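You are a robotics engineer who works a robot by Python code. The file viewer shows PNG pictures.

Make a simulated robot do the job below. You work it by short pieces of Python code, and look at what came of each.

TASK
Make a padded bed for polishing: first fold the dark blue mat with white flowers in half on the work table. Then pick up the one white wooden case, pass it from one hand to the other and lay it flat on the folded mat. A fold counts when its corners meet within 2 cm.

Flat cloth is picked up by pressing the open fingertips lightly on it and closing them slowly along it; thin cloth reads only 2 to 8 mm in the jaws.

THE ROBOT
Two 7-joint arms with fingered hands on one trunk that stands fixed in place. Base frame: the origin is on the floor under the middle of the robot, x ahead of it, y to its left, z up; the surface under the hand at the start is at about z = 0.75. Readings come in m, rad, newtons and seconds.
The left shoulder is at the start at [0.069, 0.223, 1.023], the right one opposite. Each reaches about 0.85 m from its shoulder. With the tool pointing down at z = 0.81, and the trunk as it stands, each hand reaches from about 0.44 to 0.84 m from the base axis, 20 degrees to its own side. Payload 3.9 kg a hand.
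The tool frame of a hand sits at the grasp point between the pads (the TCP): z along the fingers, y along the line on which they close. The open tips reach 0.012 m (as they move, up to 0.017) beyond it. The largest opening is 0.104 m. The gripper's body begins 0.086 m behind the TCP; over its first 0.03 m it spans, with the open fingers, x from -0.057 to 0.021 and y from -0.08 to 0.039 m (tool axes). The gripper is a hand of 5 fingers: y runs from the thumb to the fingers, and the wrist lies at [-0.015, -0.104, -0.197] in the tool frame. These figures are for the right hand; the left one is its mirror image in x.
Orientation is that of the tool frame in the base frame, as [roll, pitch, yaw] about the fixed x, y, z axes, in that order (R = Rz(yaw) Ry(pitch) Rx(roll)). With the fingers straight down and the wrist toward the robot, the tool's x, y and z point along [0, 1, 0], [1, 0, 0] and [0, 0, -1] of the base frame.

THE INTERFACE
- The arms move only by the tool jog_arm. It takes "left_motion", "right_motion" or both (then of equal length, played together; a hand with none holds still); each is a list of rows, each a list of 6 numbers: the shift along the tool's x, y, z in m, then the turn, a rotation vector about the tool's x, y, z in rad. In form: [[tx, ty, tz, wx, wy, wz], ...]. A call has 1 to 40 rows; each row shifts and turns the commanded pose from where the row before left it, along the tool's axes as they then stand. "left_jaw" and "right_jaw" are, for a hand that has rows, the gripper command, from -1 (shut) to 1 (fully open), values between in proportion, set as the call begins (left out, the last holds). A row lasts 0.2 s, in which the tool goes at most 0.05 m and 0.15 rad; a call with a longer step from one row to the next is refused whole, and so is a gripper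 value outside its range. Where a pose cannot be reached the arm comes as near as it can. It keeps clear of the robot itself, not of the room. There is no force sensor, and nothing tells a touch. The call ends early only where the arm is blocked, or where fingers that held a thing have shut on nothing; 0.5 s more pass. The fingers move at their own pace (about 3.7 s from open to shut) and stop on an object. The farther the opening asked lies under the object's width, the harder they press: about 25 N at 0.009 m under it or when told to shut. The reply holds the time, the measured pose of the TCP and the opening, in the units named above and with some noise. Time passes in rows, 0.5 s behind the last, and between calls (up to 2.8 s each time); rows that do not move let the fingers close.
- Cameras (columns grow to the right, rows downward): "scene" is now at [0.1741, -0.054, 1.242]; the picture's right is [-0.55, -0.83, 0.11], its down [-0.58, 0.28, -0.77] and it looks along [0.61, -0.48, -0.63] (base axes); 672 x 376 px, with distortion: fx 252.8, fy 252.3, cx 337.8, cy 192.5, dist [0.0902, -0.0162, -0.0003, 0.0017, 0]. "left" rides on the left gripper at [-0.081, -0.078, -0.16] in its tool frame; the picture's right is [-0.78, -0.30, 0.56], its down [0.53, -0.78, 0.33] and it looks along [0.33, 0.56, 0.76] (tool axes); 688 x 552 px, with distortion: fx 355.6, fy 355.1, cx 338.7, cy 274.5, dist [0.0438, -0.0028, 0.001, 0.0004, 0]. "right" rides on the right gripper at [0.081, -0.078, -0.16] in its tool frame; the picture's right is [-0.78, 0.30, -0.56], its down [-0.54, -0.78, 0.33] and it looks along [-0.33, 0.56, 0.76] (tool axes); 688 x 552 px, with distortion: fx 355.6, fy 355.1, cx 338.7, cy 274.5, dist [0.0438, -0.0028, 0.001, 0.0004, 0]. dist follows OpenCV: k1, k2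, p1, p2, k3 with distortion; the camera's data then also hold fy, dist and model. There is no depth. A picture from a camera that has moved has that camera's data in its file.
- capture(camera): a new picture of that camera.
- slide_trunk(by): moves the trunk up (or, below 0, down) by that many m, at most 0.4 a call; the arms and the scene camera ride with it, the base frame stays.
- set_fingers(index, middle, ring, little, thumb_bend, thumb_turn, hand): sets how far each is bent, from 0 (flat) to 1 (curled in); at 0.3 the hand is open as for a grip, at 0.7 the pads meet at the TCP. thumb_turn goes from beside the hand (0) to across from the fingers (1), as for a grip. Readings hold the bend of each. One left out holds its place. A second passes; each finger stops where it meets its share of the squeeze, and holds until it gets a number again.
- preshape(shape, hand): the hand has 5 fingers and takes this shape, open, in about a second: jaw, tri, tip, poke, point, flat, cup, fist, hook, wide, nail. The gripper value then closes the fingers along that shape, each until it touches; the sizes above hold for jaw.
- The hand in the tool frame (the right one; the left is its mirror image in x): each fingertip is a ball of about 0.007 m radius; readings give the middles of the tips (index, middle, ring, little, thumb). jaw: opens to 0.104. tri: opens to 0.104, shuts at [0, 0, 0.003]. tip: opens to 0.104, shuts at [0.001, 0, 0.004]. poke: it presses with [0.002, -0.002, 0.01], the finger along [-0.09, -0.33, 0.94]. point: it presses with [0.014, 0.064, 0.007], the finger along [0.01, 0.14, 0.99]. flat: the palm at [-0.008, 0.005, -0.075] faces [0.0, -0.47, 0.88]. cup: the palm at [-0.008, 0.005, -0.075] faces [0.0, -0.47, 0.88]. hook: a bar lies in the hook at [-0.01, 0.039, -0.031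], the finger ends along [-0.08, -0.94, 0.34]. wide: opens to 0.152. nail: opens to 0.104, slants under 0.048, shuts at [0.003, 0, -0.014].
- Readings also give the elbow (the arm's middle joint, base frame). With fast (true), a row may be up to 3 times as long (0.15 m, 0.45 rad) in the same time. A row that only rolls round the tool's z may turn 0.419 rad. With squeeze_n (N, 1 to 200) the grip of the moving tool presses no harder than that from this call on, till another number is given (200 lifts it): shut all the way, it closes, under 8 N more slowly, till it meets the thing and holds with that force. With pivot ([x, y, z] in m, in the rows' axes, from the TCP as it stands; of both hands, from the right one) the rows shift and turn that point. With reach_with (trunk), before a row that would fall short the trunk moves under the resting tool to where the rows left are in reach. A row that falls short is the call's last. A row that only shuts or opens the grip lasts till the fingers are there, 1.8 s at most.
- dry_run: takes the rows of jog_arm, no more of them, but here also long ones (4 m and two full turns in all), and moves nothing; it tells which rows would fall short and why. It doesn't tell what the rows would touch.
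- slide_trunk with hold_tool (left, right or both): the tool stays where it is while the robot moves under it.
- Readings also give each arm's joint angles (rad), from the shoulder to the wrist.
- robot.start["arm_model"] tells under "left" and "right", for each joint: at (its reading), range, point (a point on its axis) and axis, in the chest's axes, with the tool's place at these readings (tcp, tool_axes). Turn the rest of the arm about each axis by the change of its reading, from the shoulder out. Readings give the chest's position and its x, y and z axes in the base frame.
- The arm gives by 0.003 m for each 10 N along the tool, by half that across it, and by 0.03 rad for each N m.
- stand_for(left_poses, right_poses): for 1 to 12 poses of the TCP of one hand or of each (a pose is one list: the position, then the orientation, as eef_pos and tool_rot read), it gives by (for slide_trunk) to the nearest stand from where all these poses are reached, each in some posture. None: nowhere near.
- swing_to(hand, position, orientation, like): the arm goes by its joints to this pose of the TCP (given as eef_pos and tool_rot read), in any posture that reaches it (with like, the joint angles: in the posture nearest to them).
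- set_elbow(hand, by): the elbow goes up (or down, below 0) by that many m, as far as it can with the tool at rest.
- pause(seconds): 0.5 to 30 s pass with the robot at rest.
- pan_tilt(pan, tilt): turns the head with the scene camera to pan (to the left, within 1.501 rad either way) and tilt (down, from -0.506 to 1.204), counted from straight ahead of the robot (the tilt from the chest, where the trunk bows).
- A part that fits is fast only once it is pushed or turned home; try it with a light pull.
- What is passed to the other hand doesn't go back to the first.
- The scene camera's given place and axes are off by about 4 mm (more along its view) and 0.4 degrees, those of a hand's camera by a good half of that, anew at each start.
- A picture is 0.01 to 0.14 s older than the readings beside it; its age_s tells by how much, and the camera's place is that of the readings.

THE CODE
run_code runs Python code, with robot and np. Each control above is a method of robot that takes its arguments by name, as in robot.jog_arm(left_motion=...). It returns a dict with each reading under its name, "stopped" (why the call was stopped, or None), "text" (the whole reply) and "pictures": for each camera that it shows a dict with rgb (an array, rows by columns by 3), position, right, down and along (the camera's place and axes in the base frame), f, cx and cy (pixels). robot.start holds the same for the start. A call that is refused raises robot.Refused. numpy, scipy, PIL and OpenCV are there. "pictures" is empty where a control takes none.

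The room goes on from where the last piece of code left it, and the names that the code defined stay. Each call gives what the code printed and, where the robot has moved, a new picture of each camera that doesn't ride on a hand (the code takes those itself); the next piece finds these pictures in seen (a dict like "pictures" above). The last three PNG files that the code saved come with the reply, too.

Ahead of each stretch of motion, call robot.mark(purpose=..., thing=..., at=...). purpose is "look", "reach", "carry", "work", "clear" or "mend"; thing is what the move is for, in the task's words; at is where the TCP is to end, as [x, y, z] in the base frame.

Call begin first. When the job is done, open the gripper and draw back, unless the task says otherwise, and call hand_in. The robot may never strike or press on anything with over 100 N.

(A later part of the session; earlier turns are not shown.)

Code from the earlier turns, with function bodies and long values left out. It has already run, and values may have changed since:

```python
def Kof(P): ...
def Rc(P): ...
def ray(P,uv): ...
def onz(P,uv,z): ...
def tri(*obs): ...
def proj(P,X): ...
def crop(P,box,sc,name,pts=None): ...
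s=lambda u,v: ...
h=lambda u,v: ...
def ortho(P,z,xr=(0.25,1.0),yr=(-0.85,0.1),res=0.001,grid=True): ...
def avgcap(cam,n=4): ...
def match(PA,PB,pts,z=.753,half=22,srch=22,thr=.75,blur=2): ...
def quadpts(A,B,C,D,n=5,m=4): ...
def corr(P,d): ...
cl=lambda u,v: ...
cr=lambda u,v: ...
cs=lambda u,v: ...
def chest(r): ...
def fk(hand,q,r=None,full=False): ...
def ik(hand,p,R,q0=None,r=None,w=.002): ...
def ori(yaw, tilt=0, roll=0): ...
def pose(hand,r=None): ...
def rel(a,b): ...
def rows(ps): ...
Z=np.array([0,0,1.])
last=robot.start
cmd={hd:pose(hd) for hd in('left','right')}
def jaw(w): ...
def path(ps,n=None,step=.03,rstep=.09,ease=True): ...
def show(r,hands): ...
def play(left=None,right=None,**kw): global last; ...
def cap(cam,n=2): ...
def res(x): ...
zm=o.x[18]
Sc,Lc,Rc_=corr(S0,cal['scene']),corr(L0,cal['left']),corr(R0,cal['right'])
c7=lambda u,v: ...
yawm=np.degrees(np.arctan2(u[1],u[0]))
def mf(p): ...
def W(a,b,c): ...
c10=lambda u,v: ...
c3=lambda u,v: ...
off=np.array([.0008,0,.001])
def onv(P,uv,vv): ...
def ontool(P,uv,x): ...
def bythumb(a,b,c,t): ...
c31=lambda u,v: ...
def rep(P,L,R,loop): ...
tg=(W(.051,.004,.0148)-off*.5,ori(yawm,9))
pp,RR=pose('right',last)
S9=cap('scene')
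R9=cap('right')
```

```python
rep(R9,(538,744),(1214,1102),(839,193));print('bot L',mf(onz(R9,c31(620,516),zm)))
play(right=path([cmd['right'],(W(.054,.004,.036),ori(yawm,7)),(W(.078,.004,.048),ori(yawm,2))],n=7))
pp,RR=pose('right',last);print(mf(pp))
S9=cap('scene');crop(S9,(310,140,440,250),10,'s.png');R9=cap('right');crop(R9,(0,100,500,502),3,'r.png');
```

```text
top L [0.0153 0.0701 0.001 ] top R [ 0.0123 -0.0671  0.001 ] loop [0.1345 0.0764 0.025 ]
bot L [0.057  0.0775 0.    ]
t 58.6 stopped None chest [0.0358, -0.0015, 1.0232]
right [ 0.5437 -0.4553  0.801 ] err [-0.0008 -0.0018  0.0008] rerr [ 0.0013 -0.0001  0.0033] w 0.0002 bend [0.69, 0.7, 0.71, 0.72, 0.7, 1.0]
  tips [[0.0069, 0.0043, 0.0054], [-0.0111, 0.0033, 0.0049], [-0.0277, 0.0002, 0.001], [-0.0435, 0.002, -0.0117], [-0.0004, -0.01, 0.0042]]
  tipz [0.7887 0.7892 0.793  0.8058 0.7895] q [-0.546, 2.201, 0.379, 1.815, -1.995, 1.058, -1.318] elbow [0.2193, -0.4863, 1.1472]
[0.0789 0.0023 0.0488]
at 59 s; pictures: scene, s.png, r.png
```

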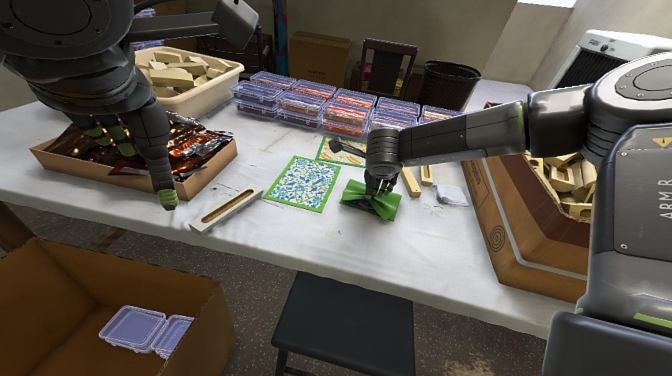

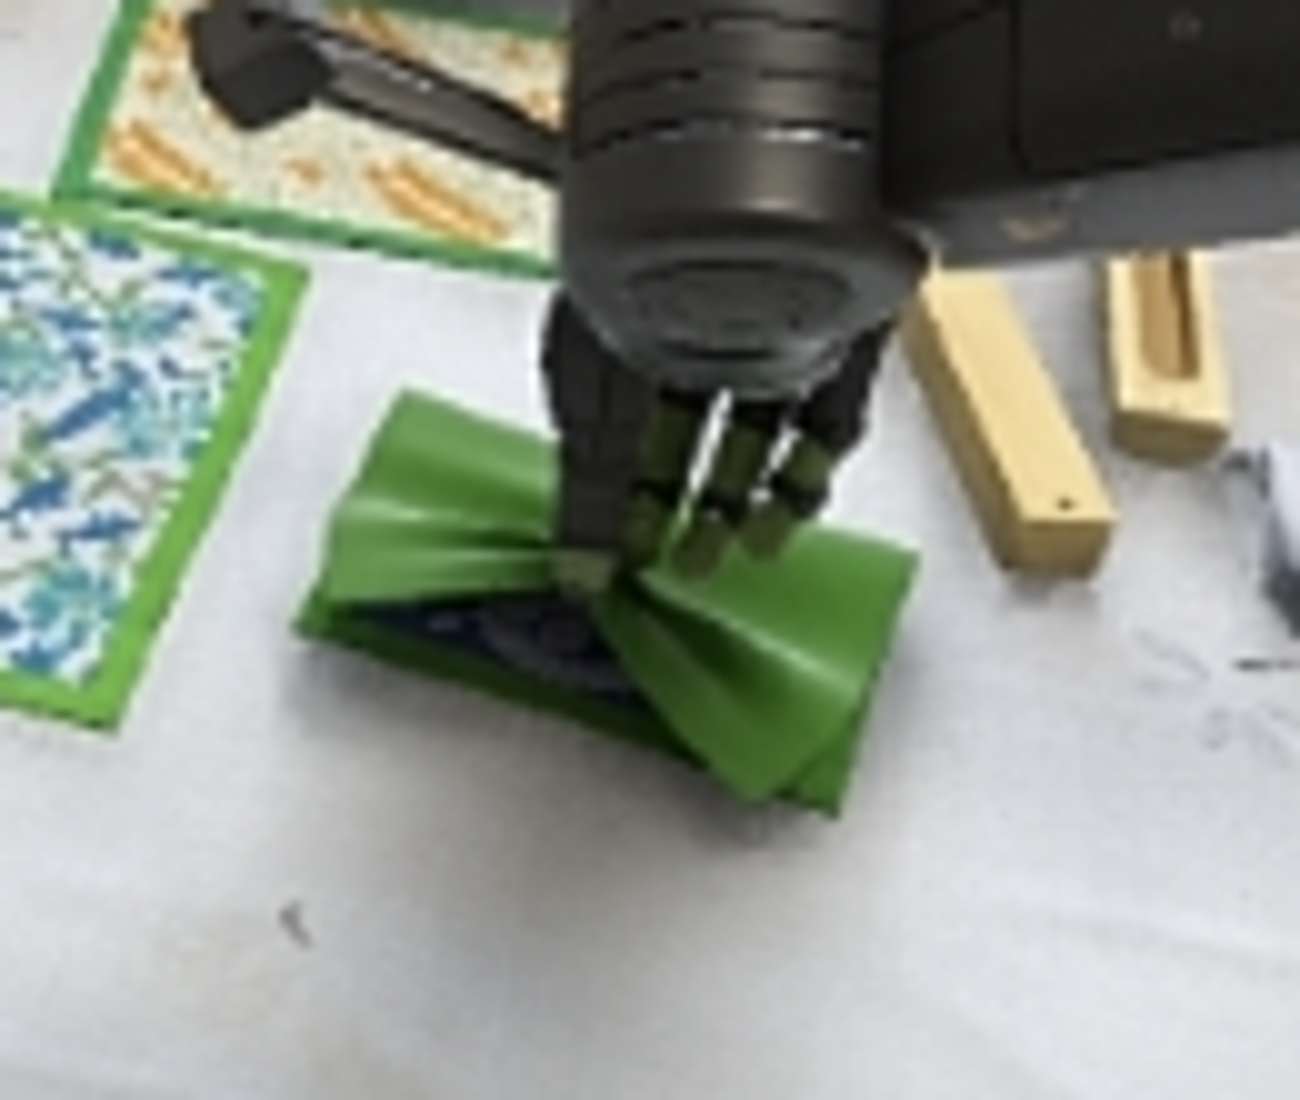

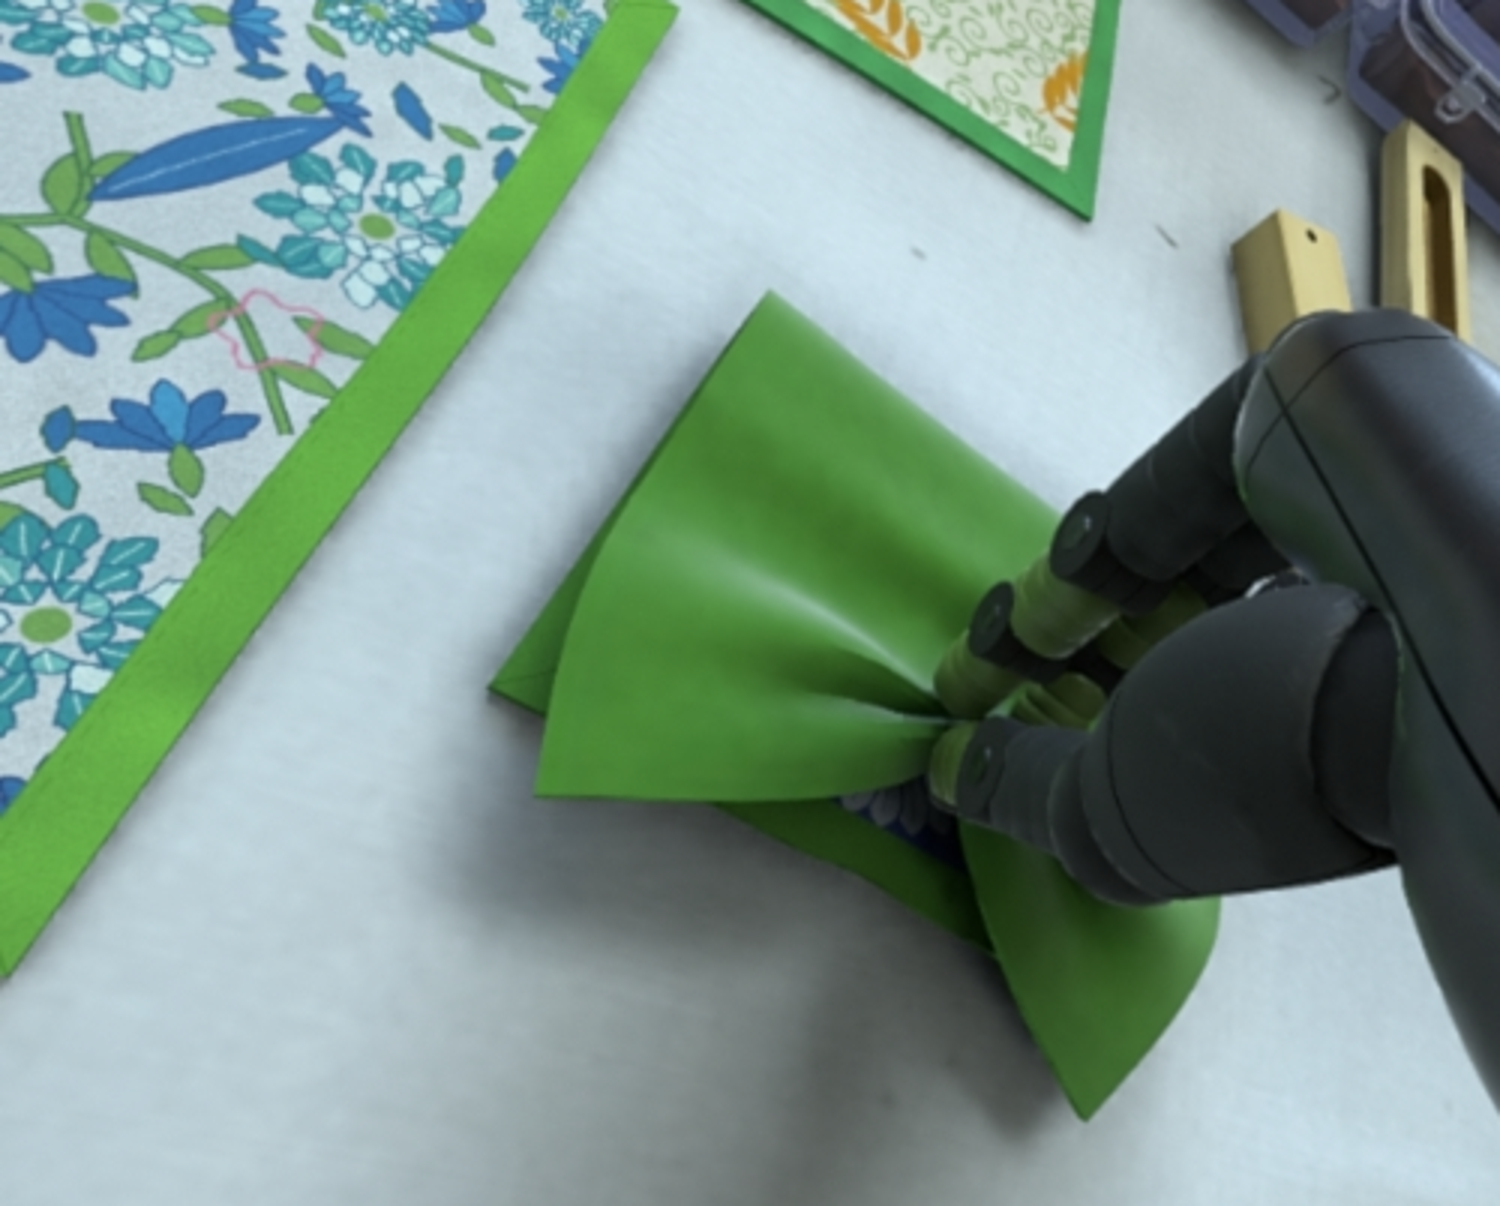

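```python
print('bot',mf(onz(R9,c31(487,687),zm)),mf(onz(S9,c10(293,630),zm)),mf(onz(S9,c10(838,817),zm)))
print('top',mf(tri((R9,c31(535,795)),(S9,c10(325,603)))[0]),mf(tri((R9,c31(1087,1120)),(S9,c10(752,803)))[0]))
play(right=path([cmd['right'],(W(.095,.004,.041),ori(yawm,6)),(W(.093,.004,.0185),ori(yawm,7))],n=7))
pp,RR=pose('right',last);print(mf(pp))
S9=cap('scene');crop(S9,(310,140,440,250),10,'s.png');R9=cap('right');crop(R9,(0,100,500,502),3,'r.png');
```

```text
bot [0.0567 0.0788 0.    ] [0.0564 0.0777 0.    ] [ 0.0521 -0.0793  0.    ]
top [0.0361 0.0659 0.0318] [ 0.0303 -0.0561  0.0159]
t 60.6 stopped None chest [0.0357, -0.0015, 1.0233]
right [ 0.5561 -0.4646  0.7706] err [ 0.0024  0.0008 -0.0001] rerr [ 0.0016 -0.0012  0.0012] w 0.0002 bend [0.69, 0.71, 0.71, 0.72, 0.7, 1.0]
  tips [[0.0069, 0.0043, 0.0054], [-0.0111, 0.0033, 0.0049], [-0.0277, 0.0002, 0.001], [-0.0435, 0.002, -0.0117], [-0.0004, -0.01, 0.0042]]
  tipz [0.7587 0.7591 0.7627 0.7755 0.7582] q [-0.653, 2.232, 0.368, 1.803, -2.166, 1.033, -1.159] elbow [0.2428, -0.4769, 1.1331]
[0.0939 0.0064 0.0184]
at 61 s; pictures: scene, s.png, r.png
```

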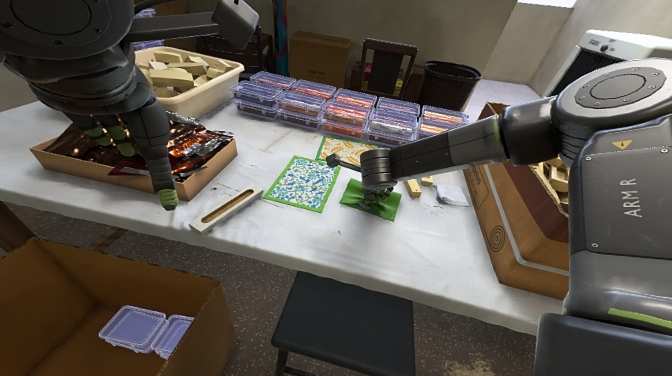

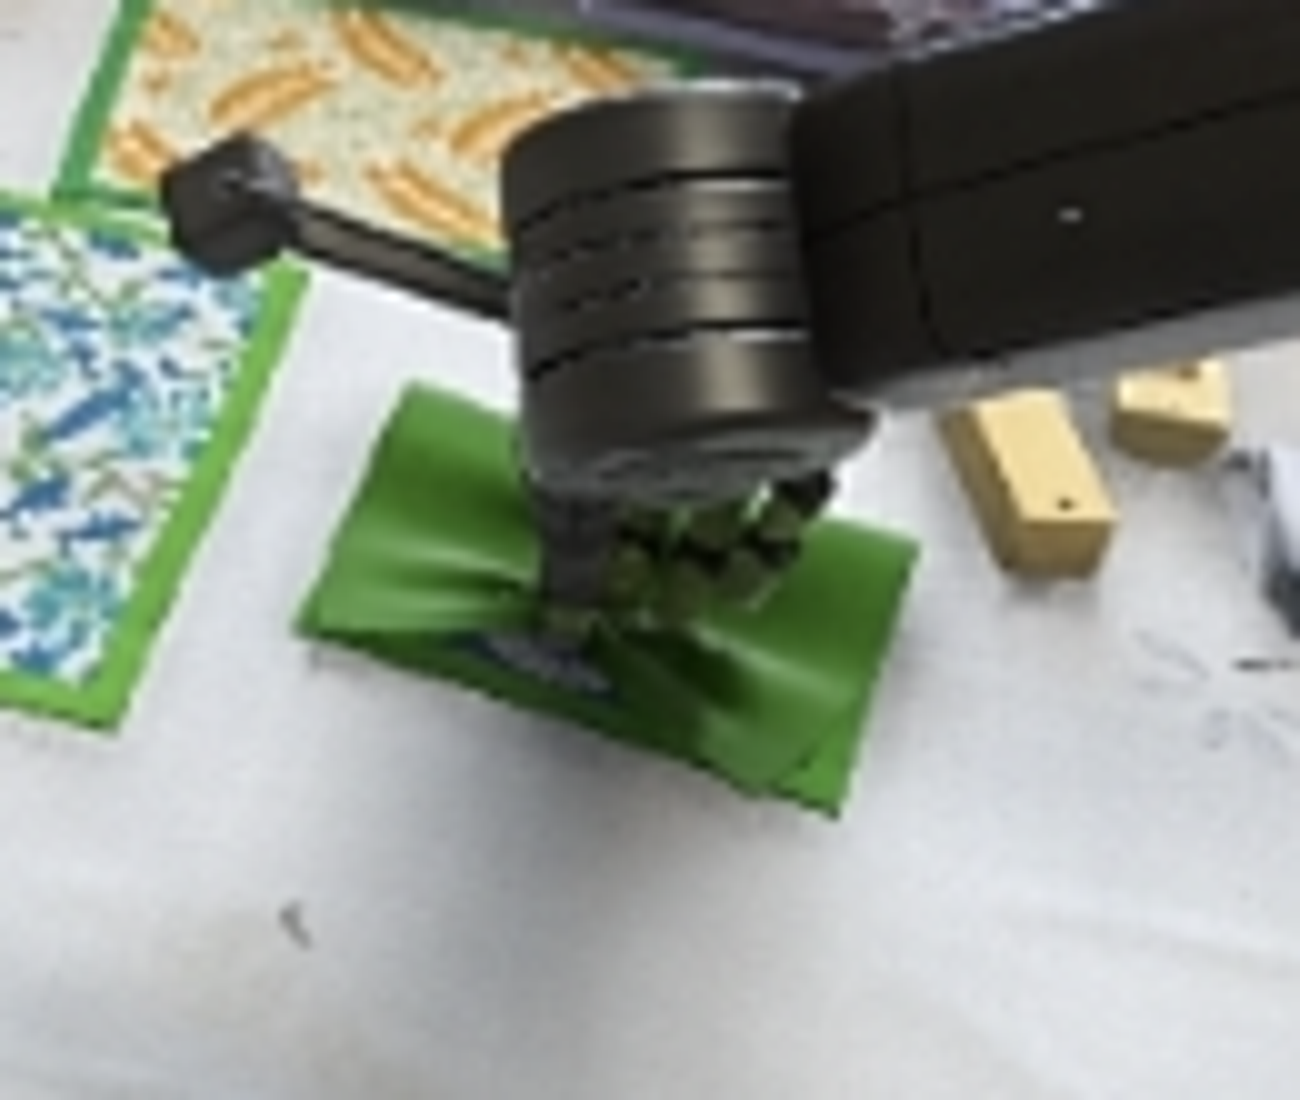

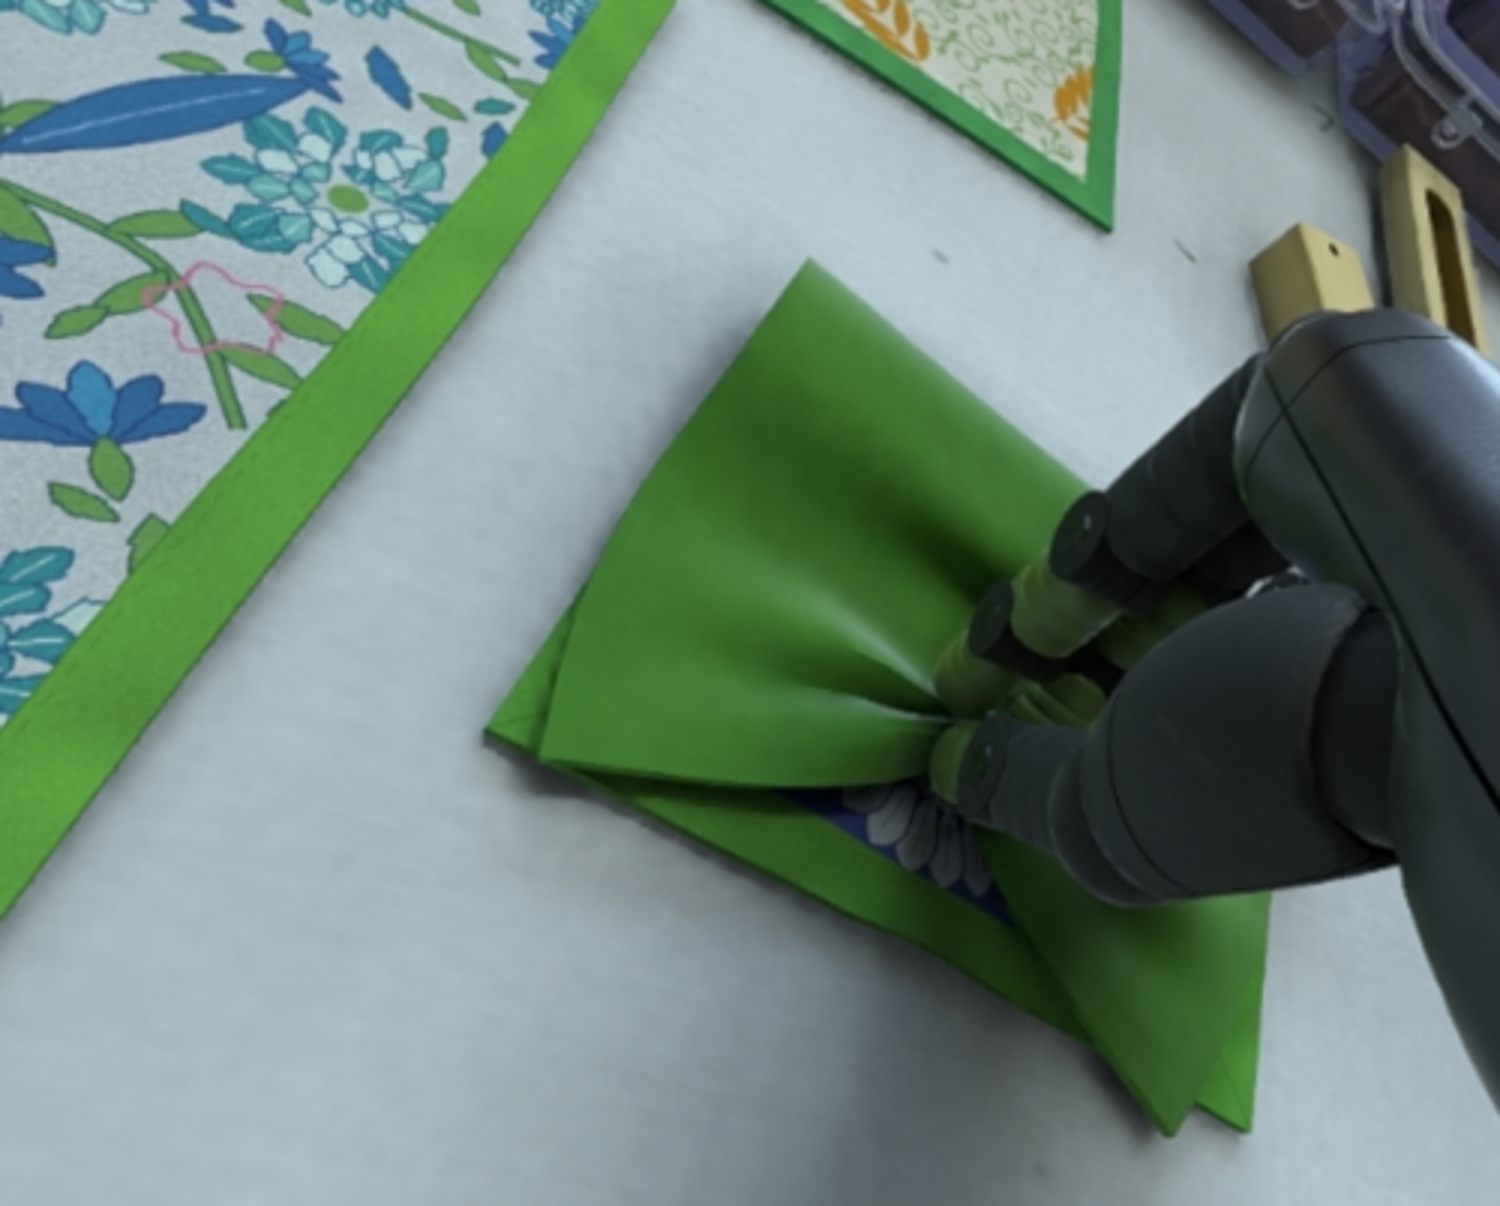

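```python
robot.mark(purpose='clear',thing='dark blue mat with white flowers',at=[float(x) for x in W(.088,0,.07)])
a=(W(.094,.0,.0195),ori(yawm,5));b=(W(.091,.0,.022),ori(yawm,4))
ps=path([cmd['right'],a,b],n=4,ease=False)+path([b,(W(.088,0,.07),ori(yawm,0))],n=6)[1:]
play(right=ps,right_jaw=jaw(.04))
pp,RR=pose('right',last);print(mf(pp))
S9=cap('scene');crop(S9,(310,140,440,250),10,'s.png');R9=cap('right');crop(R9,(0,100,500,502),3,'r.png');
```

```text
t 63.1 stopped None chest [0.0342, -0.0016, 1.0243]
right [ 0.5499 -0.465   0.8235] err [ 0.0024 -0.0011  0.0013] rerr [ 0.0006 -0.002   0.0023] w 0.0391 bend [0.54, 0.55, 0.55, 0.55, 0.55, 1.0]
  tips [[0.0057, 0.0274, 0.0038], [-0.0111, 0.0265, 0.004], [-0.0267, 0.0276, 0.0], [-0.043, 0.0291, -0.0116], [0.0005, -0.028, 0.0028]]
  tipz [0.8127 0.8125 0.8165 0.8282 0.8137] q [-0.506, 2.19, 0.394, 1.758, -1.894, 1.068, -1.449] elbow [0.2156, -0.4847, 1.1526]
[0.0904 0.0012 0.0713]
at 63 s; pictures: scene, s.png, r.png
```

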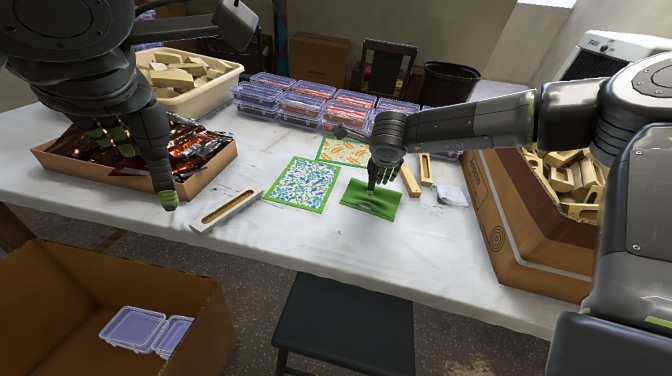

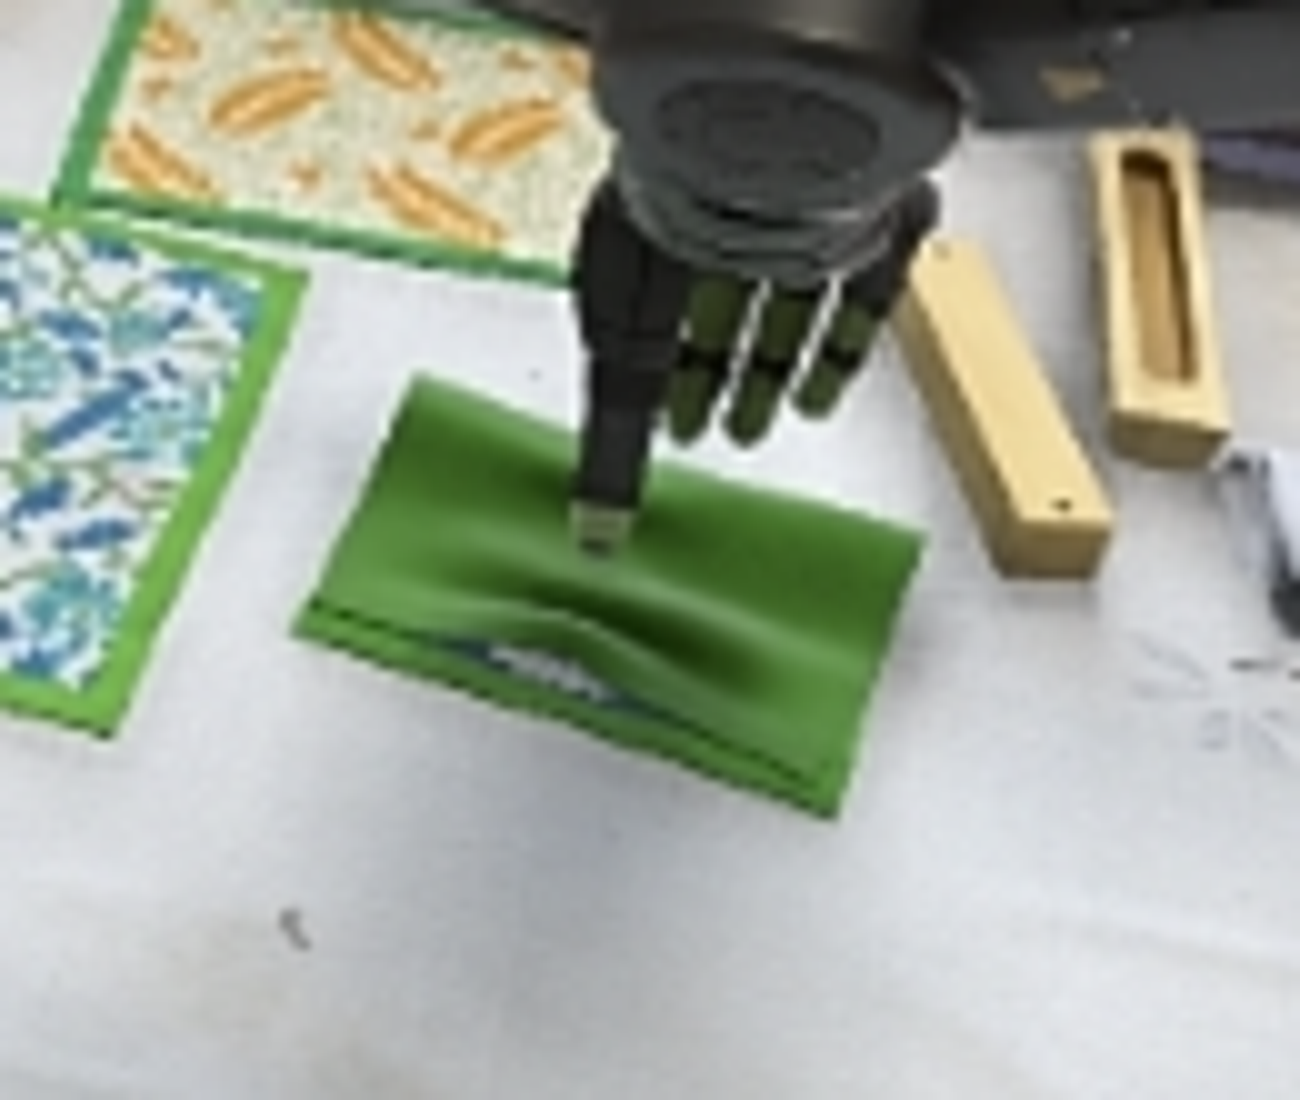

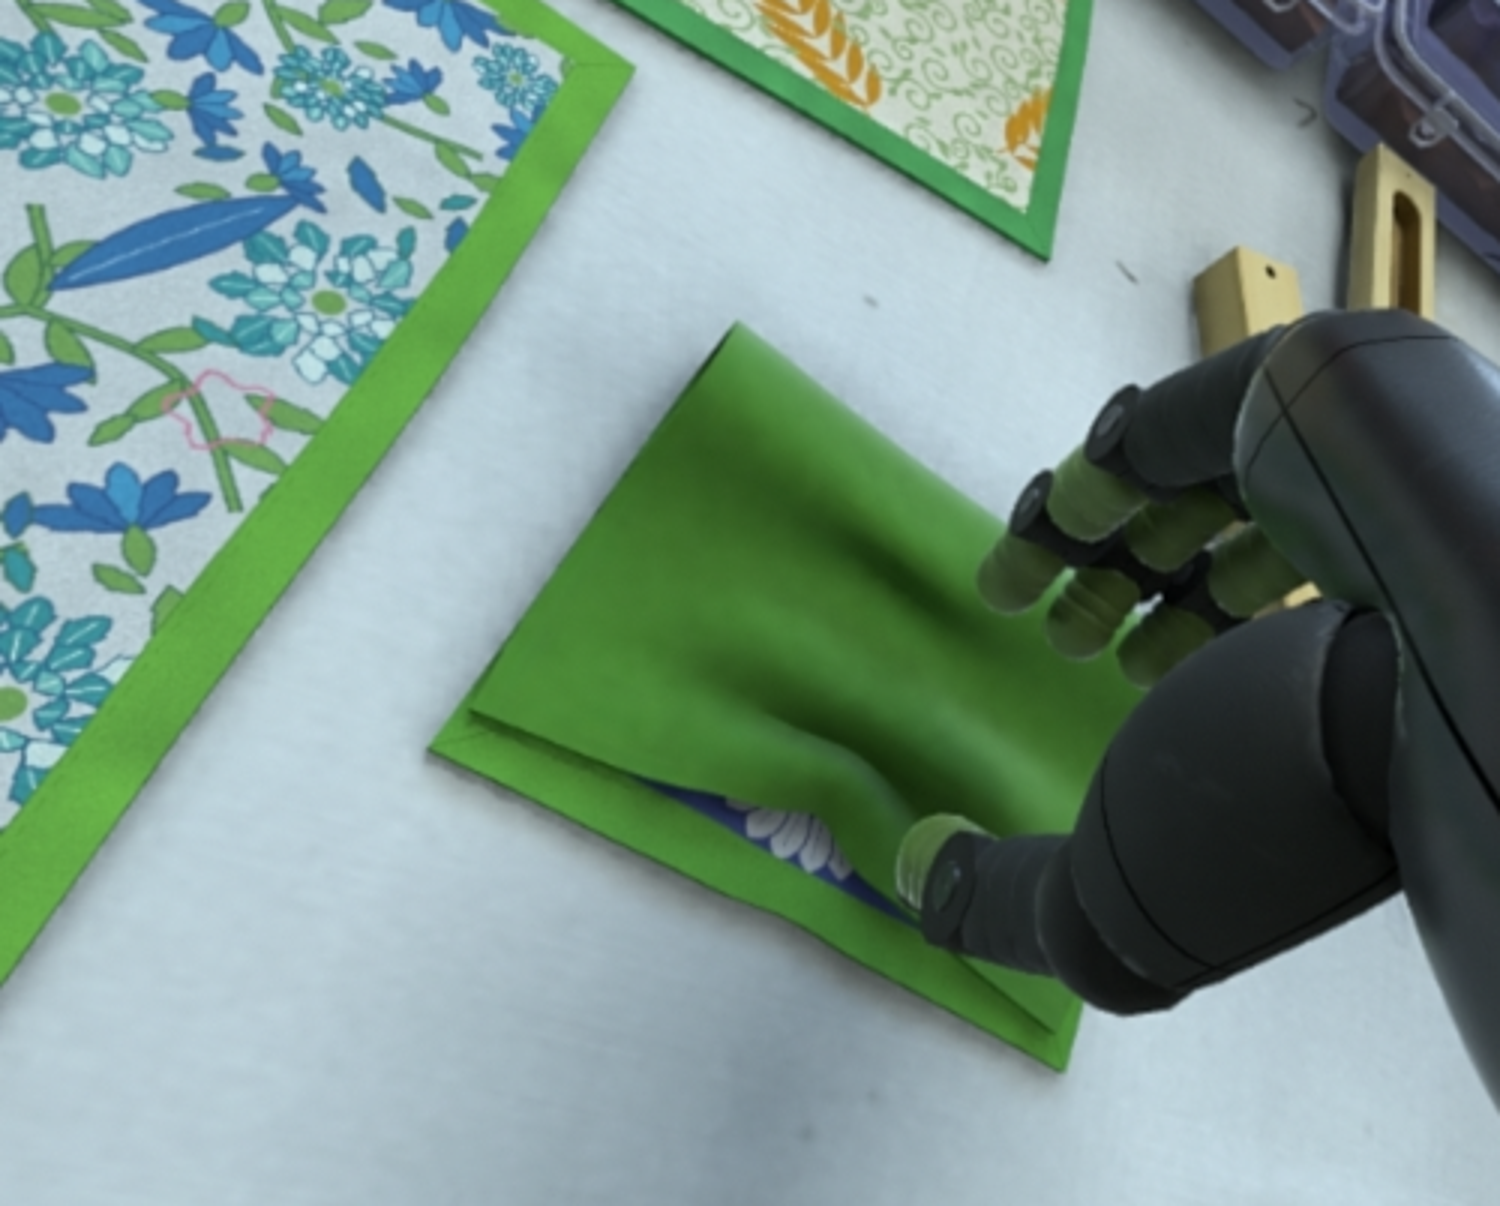

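```python
bl,br=onz(R9,c31(426,748),zm),onz(R9,c31(1064,1071),zm)
tl=tri((R9,c31(470,708)),(S9,c10(313,598)))[0];tr=tri((R9,c31(1056,1033)),(S9,c10(825,785)))[0]
print(mf([bl,br,tl,tr]),np.linalg.norm(tl-bl),np.linalg.norm(tr-br),mf(onz(R9,c31(470,708),zm+.004)),mf(onz(R9,c31(1056,1033),zm+.004)))
print('loop',mf(tri((R9,c31(738,320)),(S9,c10(416,370)))[0]))
cA=np.array([.6512,-.0495,.7712]);cB=np.array([.7248,-.2041,.7712]);cC=(cA+cB)/2;ca=(cB-cA)/np.linalg.norm(cB-cA);yawc=np.degrees(np.arctan2(ca[0],-ca[1]))
cmd['left']=pose('left',last);print(cmd['left'][0])
GL=cC-.053*ca;GL[2]=.768;RL=ori(yawc,0,-20)
Hc=np.array([.60,-.25,.85]);yh=-15;ax=np.array([np.sin(np.radians(yh)),-np.cos(np.radians(yh)),0])
HL=(Hc-.053*ax,ori(yh,0,-20));HR=(Hc+.053*ax,ori(yh,0,20));HRp=(HR[0]-.06*HR[1][:,2]+.02*ax,HR[1])
lp=[cmd['left'],(GL+.045*Z,RL),(GL,RL),(GL+.05*Z,RL),HL,HL];rp=[cmd['right']]*4+[HRp,HR]
print(robot.dry_run(left_motion=rows(lp),right_motion=rows(rp))['text'])
for hd,P in(('left',HL),('right',HR),('right',(W(.108,-.053,.022),ori(yawm,0,20)))):
    q,e=ik(hd,*P,last[hd+'_joint angles'],last);print(hd,q,e,fk(hd,q,last,True)[2][[3,5]].ravel())
```

```text
[[ 0.0588  0.0784  0.    ]
 [ 0.0556 -0.0807  0.    ]
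 [ 0.0674  0.076   0.0056]
 [ 0.0618 -0.0741  0.0024]] 0.010504719463287127 0.009338938887279427 [0.0677 0.0761 0.004 ] [ 0.0615 -0.0731  0.004 ]
loop [0.168  0.0761 0.0197]
[ 0.503  -0.0361  1.0217]
every row is in reach
left fingertips at the last pose, as now bent (base frame): [[0.667, -0.219, 0.851], [0.672, -0.204, 0.844], [0.677, -0.187, 0.842], [0.68, -0.167, 0.855], [0.556, -0.183, 0.85]]
right fingertips at the last pose, as now bent (base frame): [[0.616, -0.301, 0.848], [0.612, -0.317, 0.842], [0.608, -0.333, 0.841], [0.605, -0.352, 0.847], [0.561, -0.293, 0.847]]
left [ 1.5822 -0.129  -1.1733  1.0838  0.877  -1.1779  0.9957] 0.0 [ 0.389   0.1634  0.9583  0.5339 -0.0929  1.0302]
right [-0.5788  2.141   0.5797  1.8395 -1.7597  0.5781 -1.8434] 0.0 [ 0.2162 -0.4921  1.1349  0.4643 -0.353   1.0302]
right [-0.4235  1.6354  0.3988  1.8396 -2.2351  0.8798 -1.5032] 0.0 [ 0.1037 -0.5487  1.0288  0.3895 -0.4804  0.9545]
at 63 s; pictures: scene
```

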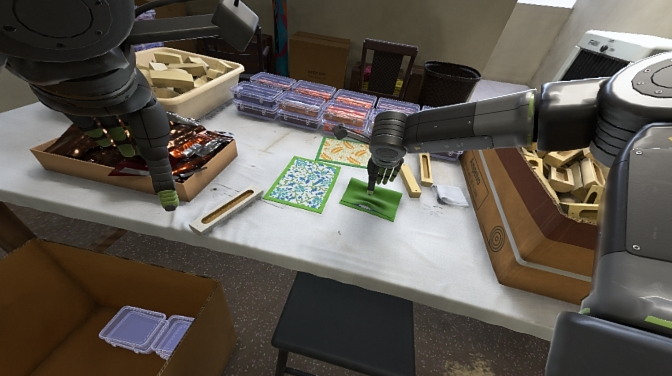

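```python
robot.mark(purpose='reach',thing='white wooden case',at=[float(x) for x in GL])
pre=GL+.045*Z;mid=np.r_[cmd['left'][0][:2]*.2+pre[:2]*.8,.89]
ps=path([cmd['left'],(mid,ori(yawc*.75,0,-15)),(pre,RL)],step=.024);print(len(ps))
play(left=ps,left_jaw=jaw(.07))
L1=cap('left');S1=cap('scene')
crop(L1,(0,0,688,552),2,'l.png',[cA,cB,GL]);crop(S1,(150,130,300,260),8,'s.png',[cA,cB])
```

```text
13
t 66.6 stopped None chest [0.0346, -0.0016, 1.0241]
left [ 0.6622 -0.0774  0.8141] err [-0.003   0.0015  0.0011] rerr [0.003  0.0041 0.001 ] w 0.0719 bend [0.43, 0.43, 0.43, 0.44, 0.42, 0.99]
  tips [[-0.0061, 0.0413, 0.0035], [0.0115, 0.0429, 0.0042], [0.0273, 0.0424, -0.0002], [0.0423, 0.0438, -0.0127], [-0.0003, -0.0431, 0.0038]]
  tipz [0.8058 0.7992 0.798  0.8046 0.8037] q [1.681, 0.066, -1.471, 1.251, 0.764, -1.365, 1.791] elbow [0.3975, 0.2237, 0.9843]
at 67 s; pictures: scene, l.png, s.png
```

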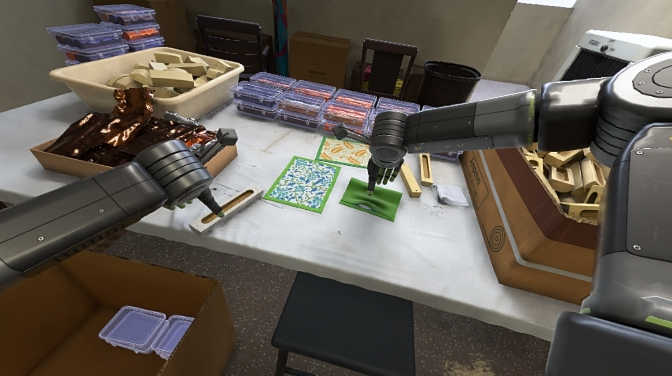

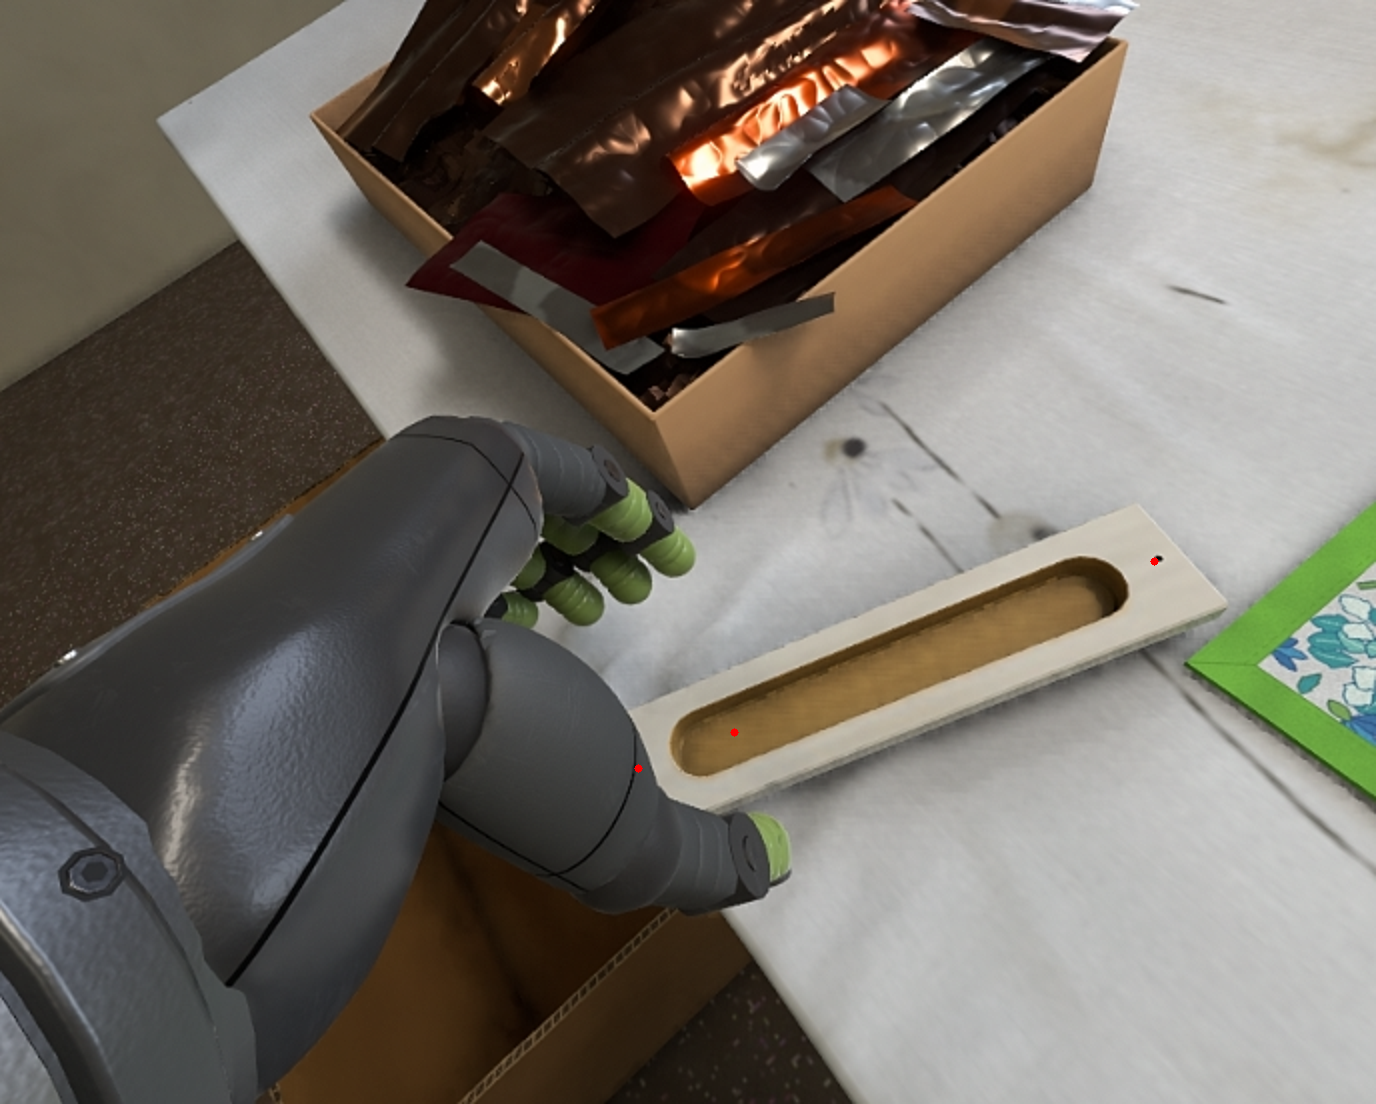

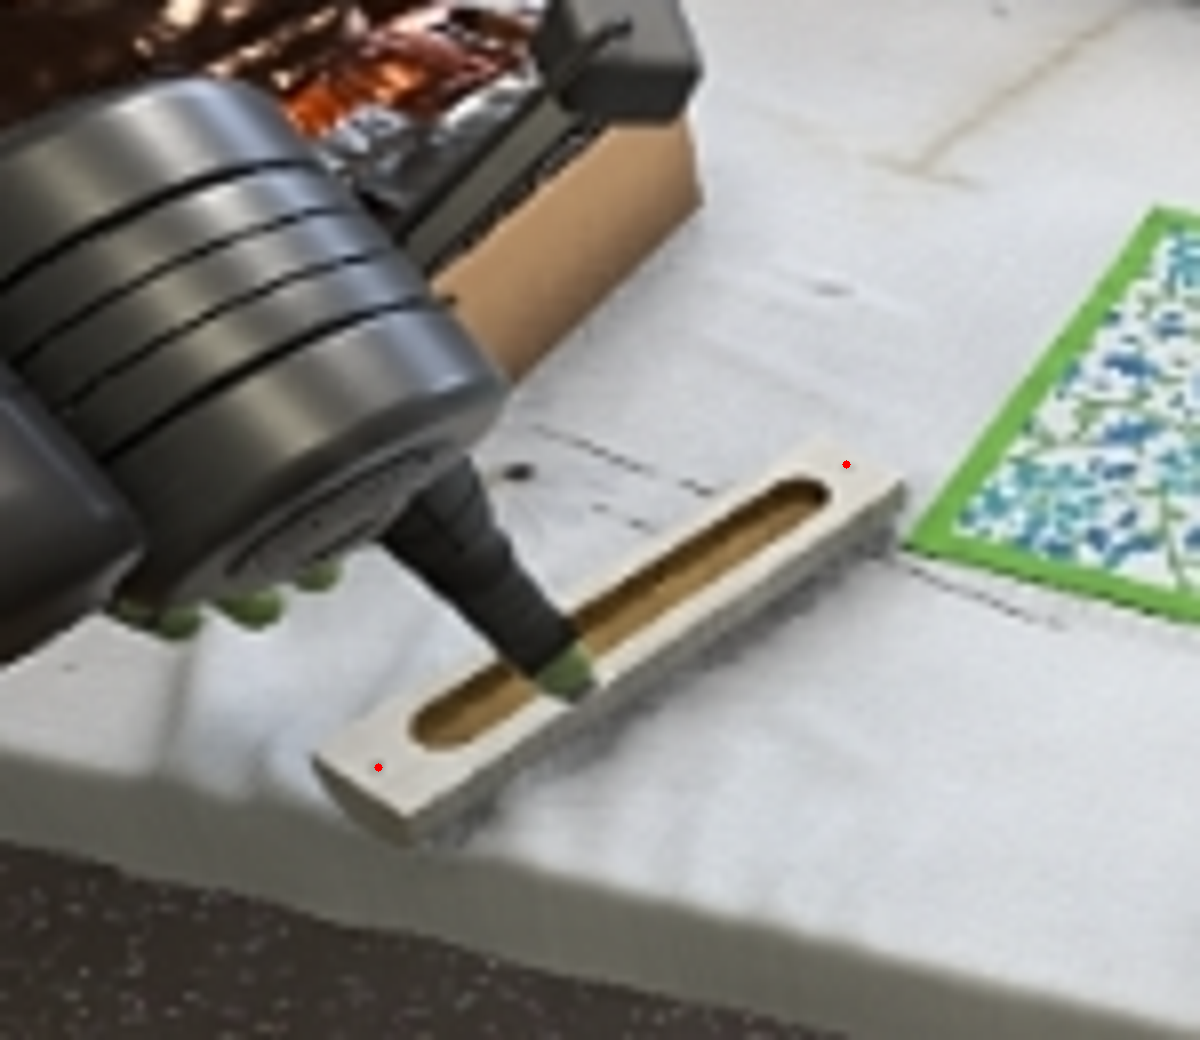

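```python
for n,a,b,c in [('hole',(1159,558),(819,211),(1053,510)),('cnear',(1227,604),(948,208),(1079,605)),('cfar',(1139,504),(748,155),(1100,457)),('spot',(853,447),(263,361),(786,103)),('mat',(1186,663),(962,333),(1003,678))]:
    print(n,tri((L1,h(*a)),(Lc,cl(*b)),(Rc_,cr(*c))),tri((L1,h(*a)),(Lc,cl(*b))))
cn=np.cross(Z,ca)
def cf(p): d=np.array(p)-cC;return np.array([d@ca,d@cn,d@Z]).T
for p in [(1227,604),(1139,504),(632,707),(712,807),(671,742),(1129,592)]: print(p,cf(onz(L1,h(*p),.7715)))
o,d=ray(Rc_,cr(1070,645));print('side bottom',cf(o+d*(-.0195-(o-cC)@cn)/(d@cn)))
print(cf(pose('left',last)[0]))
```

```text
hole (array([ 0.7244, -0.2044,  0.7726]), [0.0009, 0.0003, 0.0006]) (array([ 0.7259, -0.2052,  0.7707]), [0.0006, 0.0006])
cnear (array([ 0.7096, -0.2187,  0.7718]), [0.0008, 0.0002, 0.0009]) (array([ 0.7112, -0.2196,  0.7698]), [0.0003, 0.0003])
cfar (array([ 0.7439, -0.2023,  0.7724]), [0.001, 0.0003, 0.0007]) (array([ 0.7453, -0.2029,  0.7711]), [0.0006, 0.0006])
spot (array([ 0.7914, -0.1141,  0.7492]), [0.0008, 0.0004, 0.0007]) (array([ 0.7938, -0.1141,  0.7467]), [0.0005, 0.0005])
mat (array([ 0.6993, -0.2122,  0.7525]), [0.0006, 0.0004, 0.0002]) (array([ 0.6996, -0.2124,  0.752 ]), [0.0005, 0.0005])
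(1227, 604) [ 0.0931 -0.0193  0.0003]
(1139, 504) [0.0938 0.0191 0.0003]
(632, 707) [-0.0822  0.0202  0.0003]
(712, 807) [-0.067  -0.0198  0.0003]
(671, 742) [-0.0731  0.0038  0.0003]
(1129, 592) [ 0.0737 -0.0059  0.0003]
side bottom [ 0.0916 -0.0195 -0.0113]
[-0.0557 -0.0021  0.0429]
at 67 s; pictures: none, as the robot has not moved
```

```python
eL=pose('left',last)[0]-cmd['left'][0]
GL=cC-.051*ca;GL[2]=.768
tg=(GL-eL,RL)
play(left=path([cmd['left'],tg],n=6),left_jaw=jaw(.06))
play(left=[tg]*7,left_jaw=-1,squeeze_n=20)
print(cf(pose('left',last)[0]))
L2=cap('left');S1=cap('scene')
crop(L2,(200,150,688,500),3,'l.png',[cA,cB]);crop(S1,(150,130,300,260),8,'s.png',[cA,cB])
```

```text
t 68.2 stopped None chest [0.0358, -0.0033, 1.0242]
left [ 0.669  -0.0803  0.7671] err [-0.0001  0.002   0.0002] rerr [0.003  0.0041 0.001 ] w 0.0611 bend [0.47, 0.47, 0.47, 0.47, 0.46, 1.0]
  tips [[-0.0055, 0.0377, 0.0037], [0.0104, 0.0365, 0.0049], [0.0274, 0.0387, -0.0002], [0.0416, 0.0394, -0.0122], [0.0009, -0.0373, 0.0026]]
  tipz [0.7584 0.7519 0.7509 0.7574 0.7574] q [1.62, 0.042, -1.522, 1.189, 0.717, -1.286, 1.815] elbow [0.3942, 0.2143, 0.9589]
t 70.8 stopped None chest [0.0358, -0.0033, 1.0242]
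left [ 0.6691 -0.0804  0.7674] err [0.     0.0019 0.0005] rerr [0.0017 0.0041 0.0029] w 0.0297 bend [0.58, 0.59, 0.6, 0.62, 0.55, 1.0]
  tips [[-0.0057, 0.022, 0.005], [0.0111, 0.0219, 0.0037], [0.028, 0.0199, 0.0004], [0.0431, 0.0191, -0.0122], [-0.0008, -0.0267, 0.0032]]
  tipz [0.7576 0.7532 0.7505 0.7573 0.7577] q [1.62, 0.042, -1.522, 1.189, 0.717, -1.286, 1.815] elbow [0.3942, 0.2143, 0.9589]
[-0.05    0.0029 -0.0038]
at 71 s; pictures: scene, l.png, s.png
```

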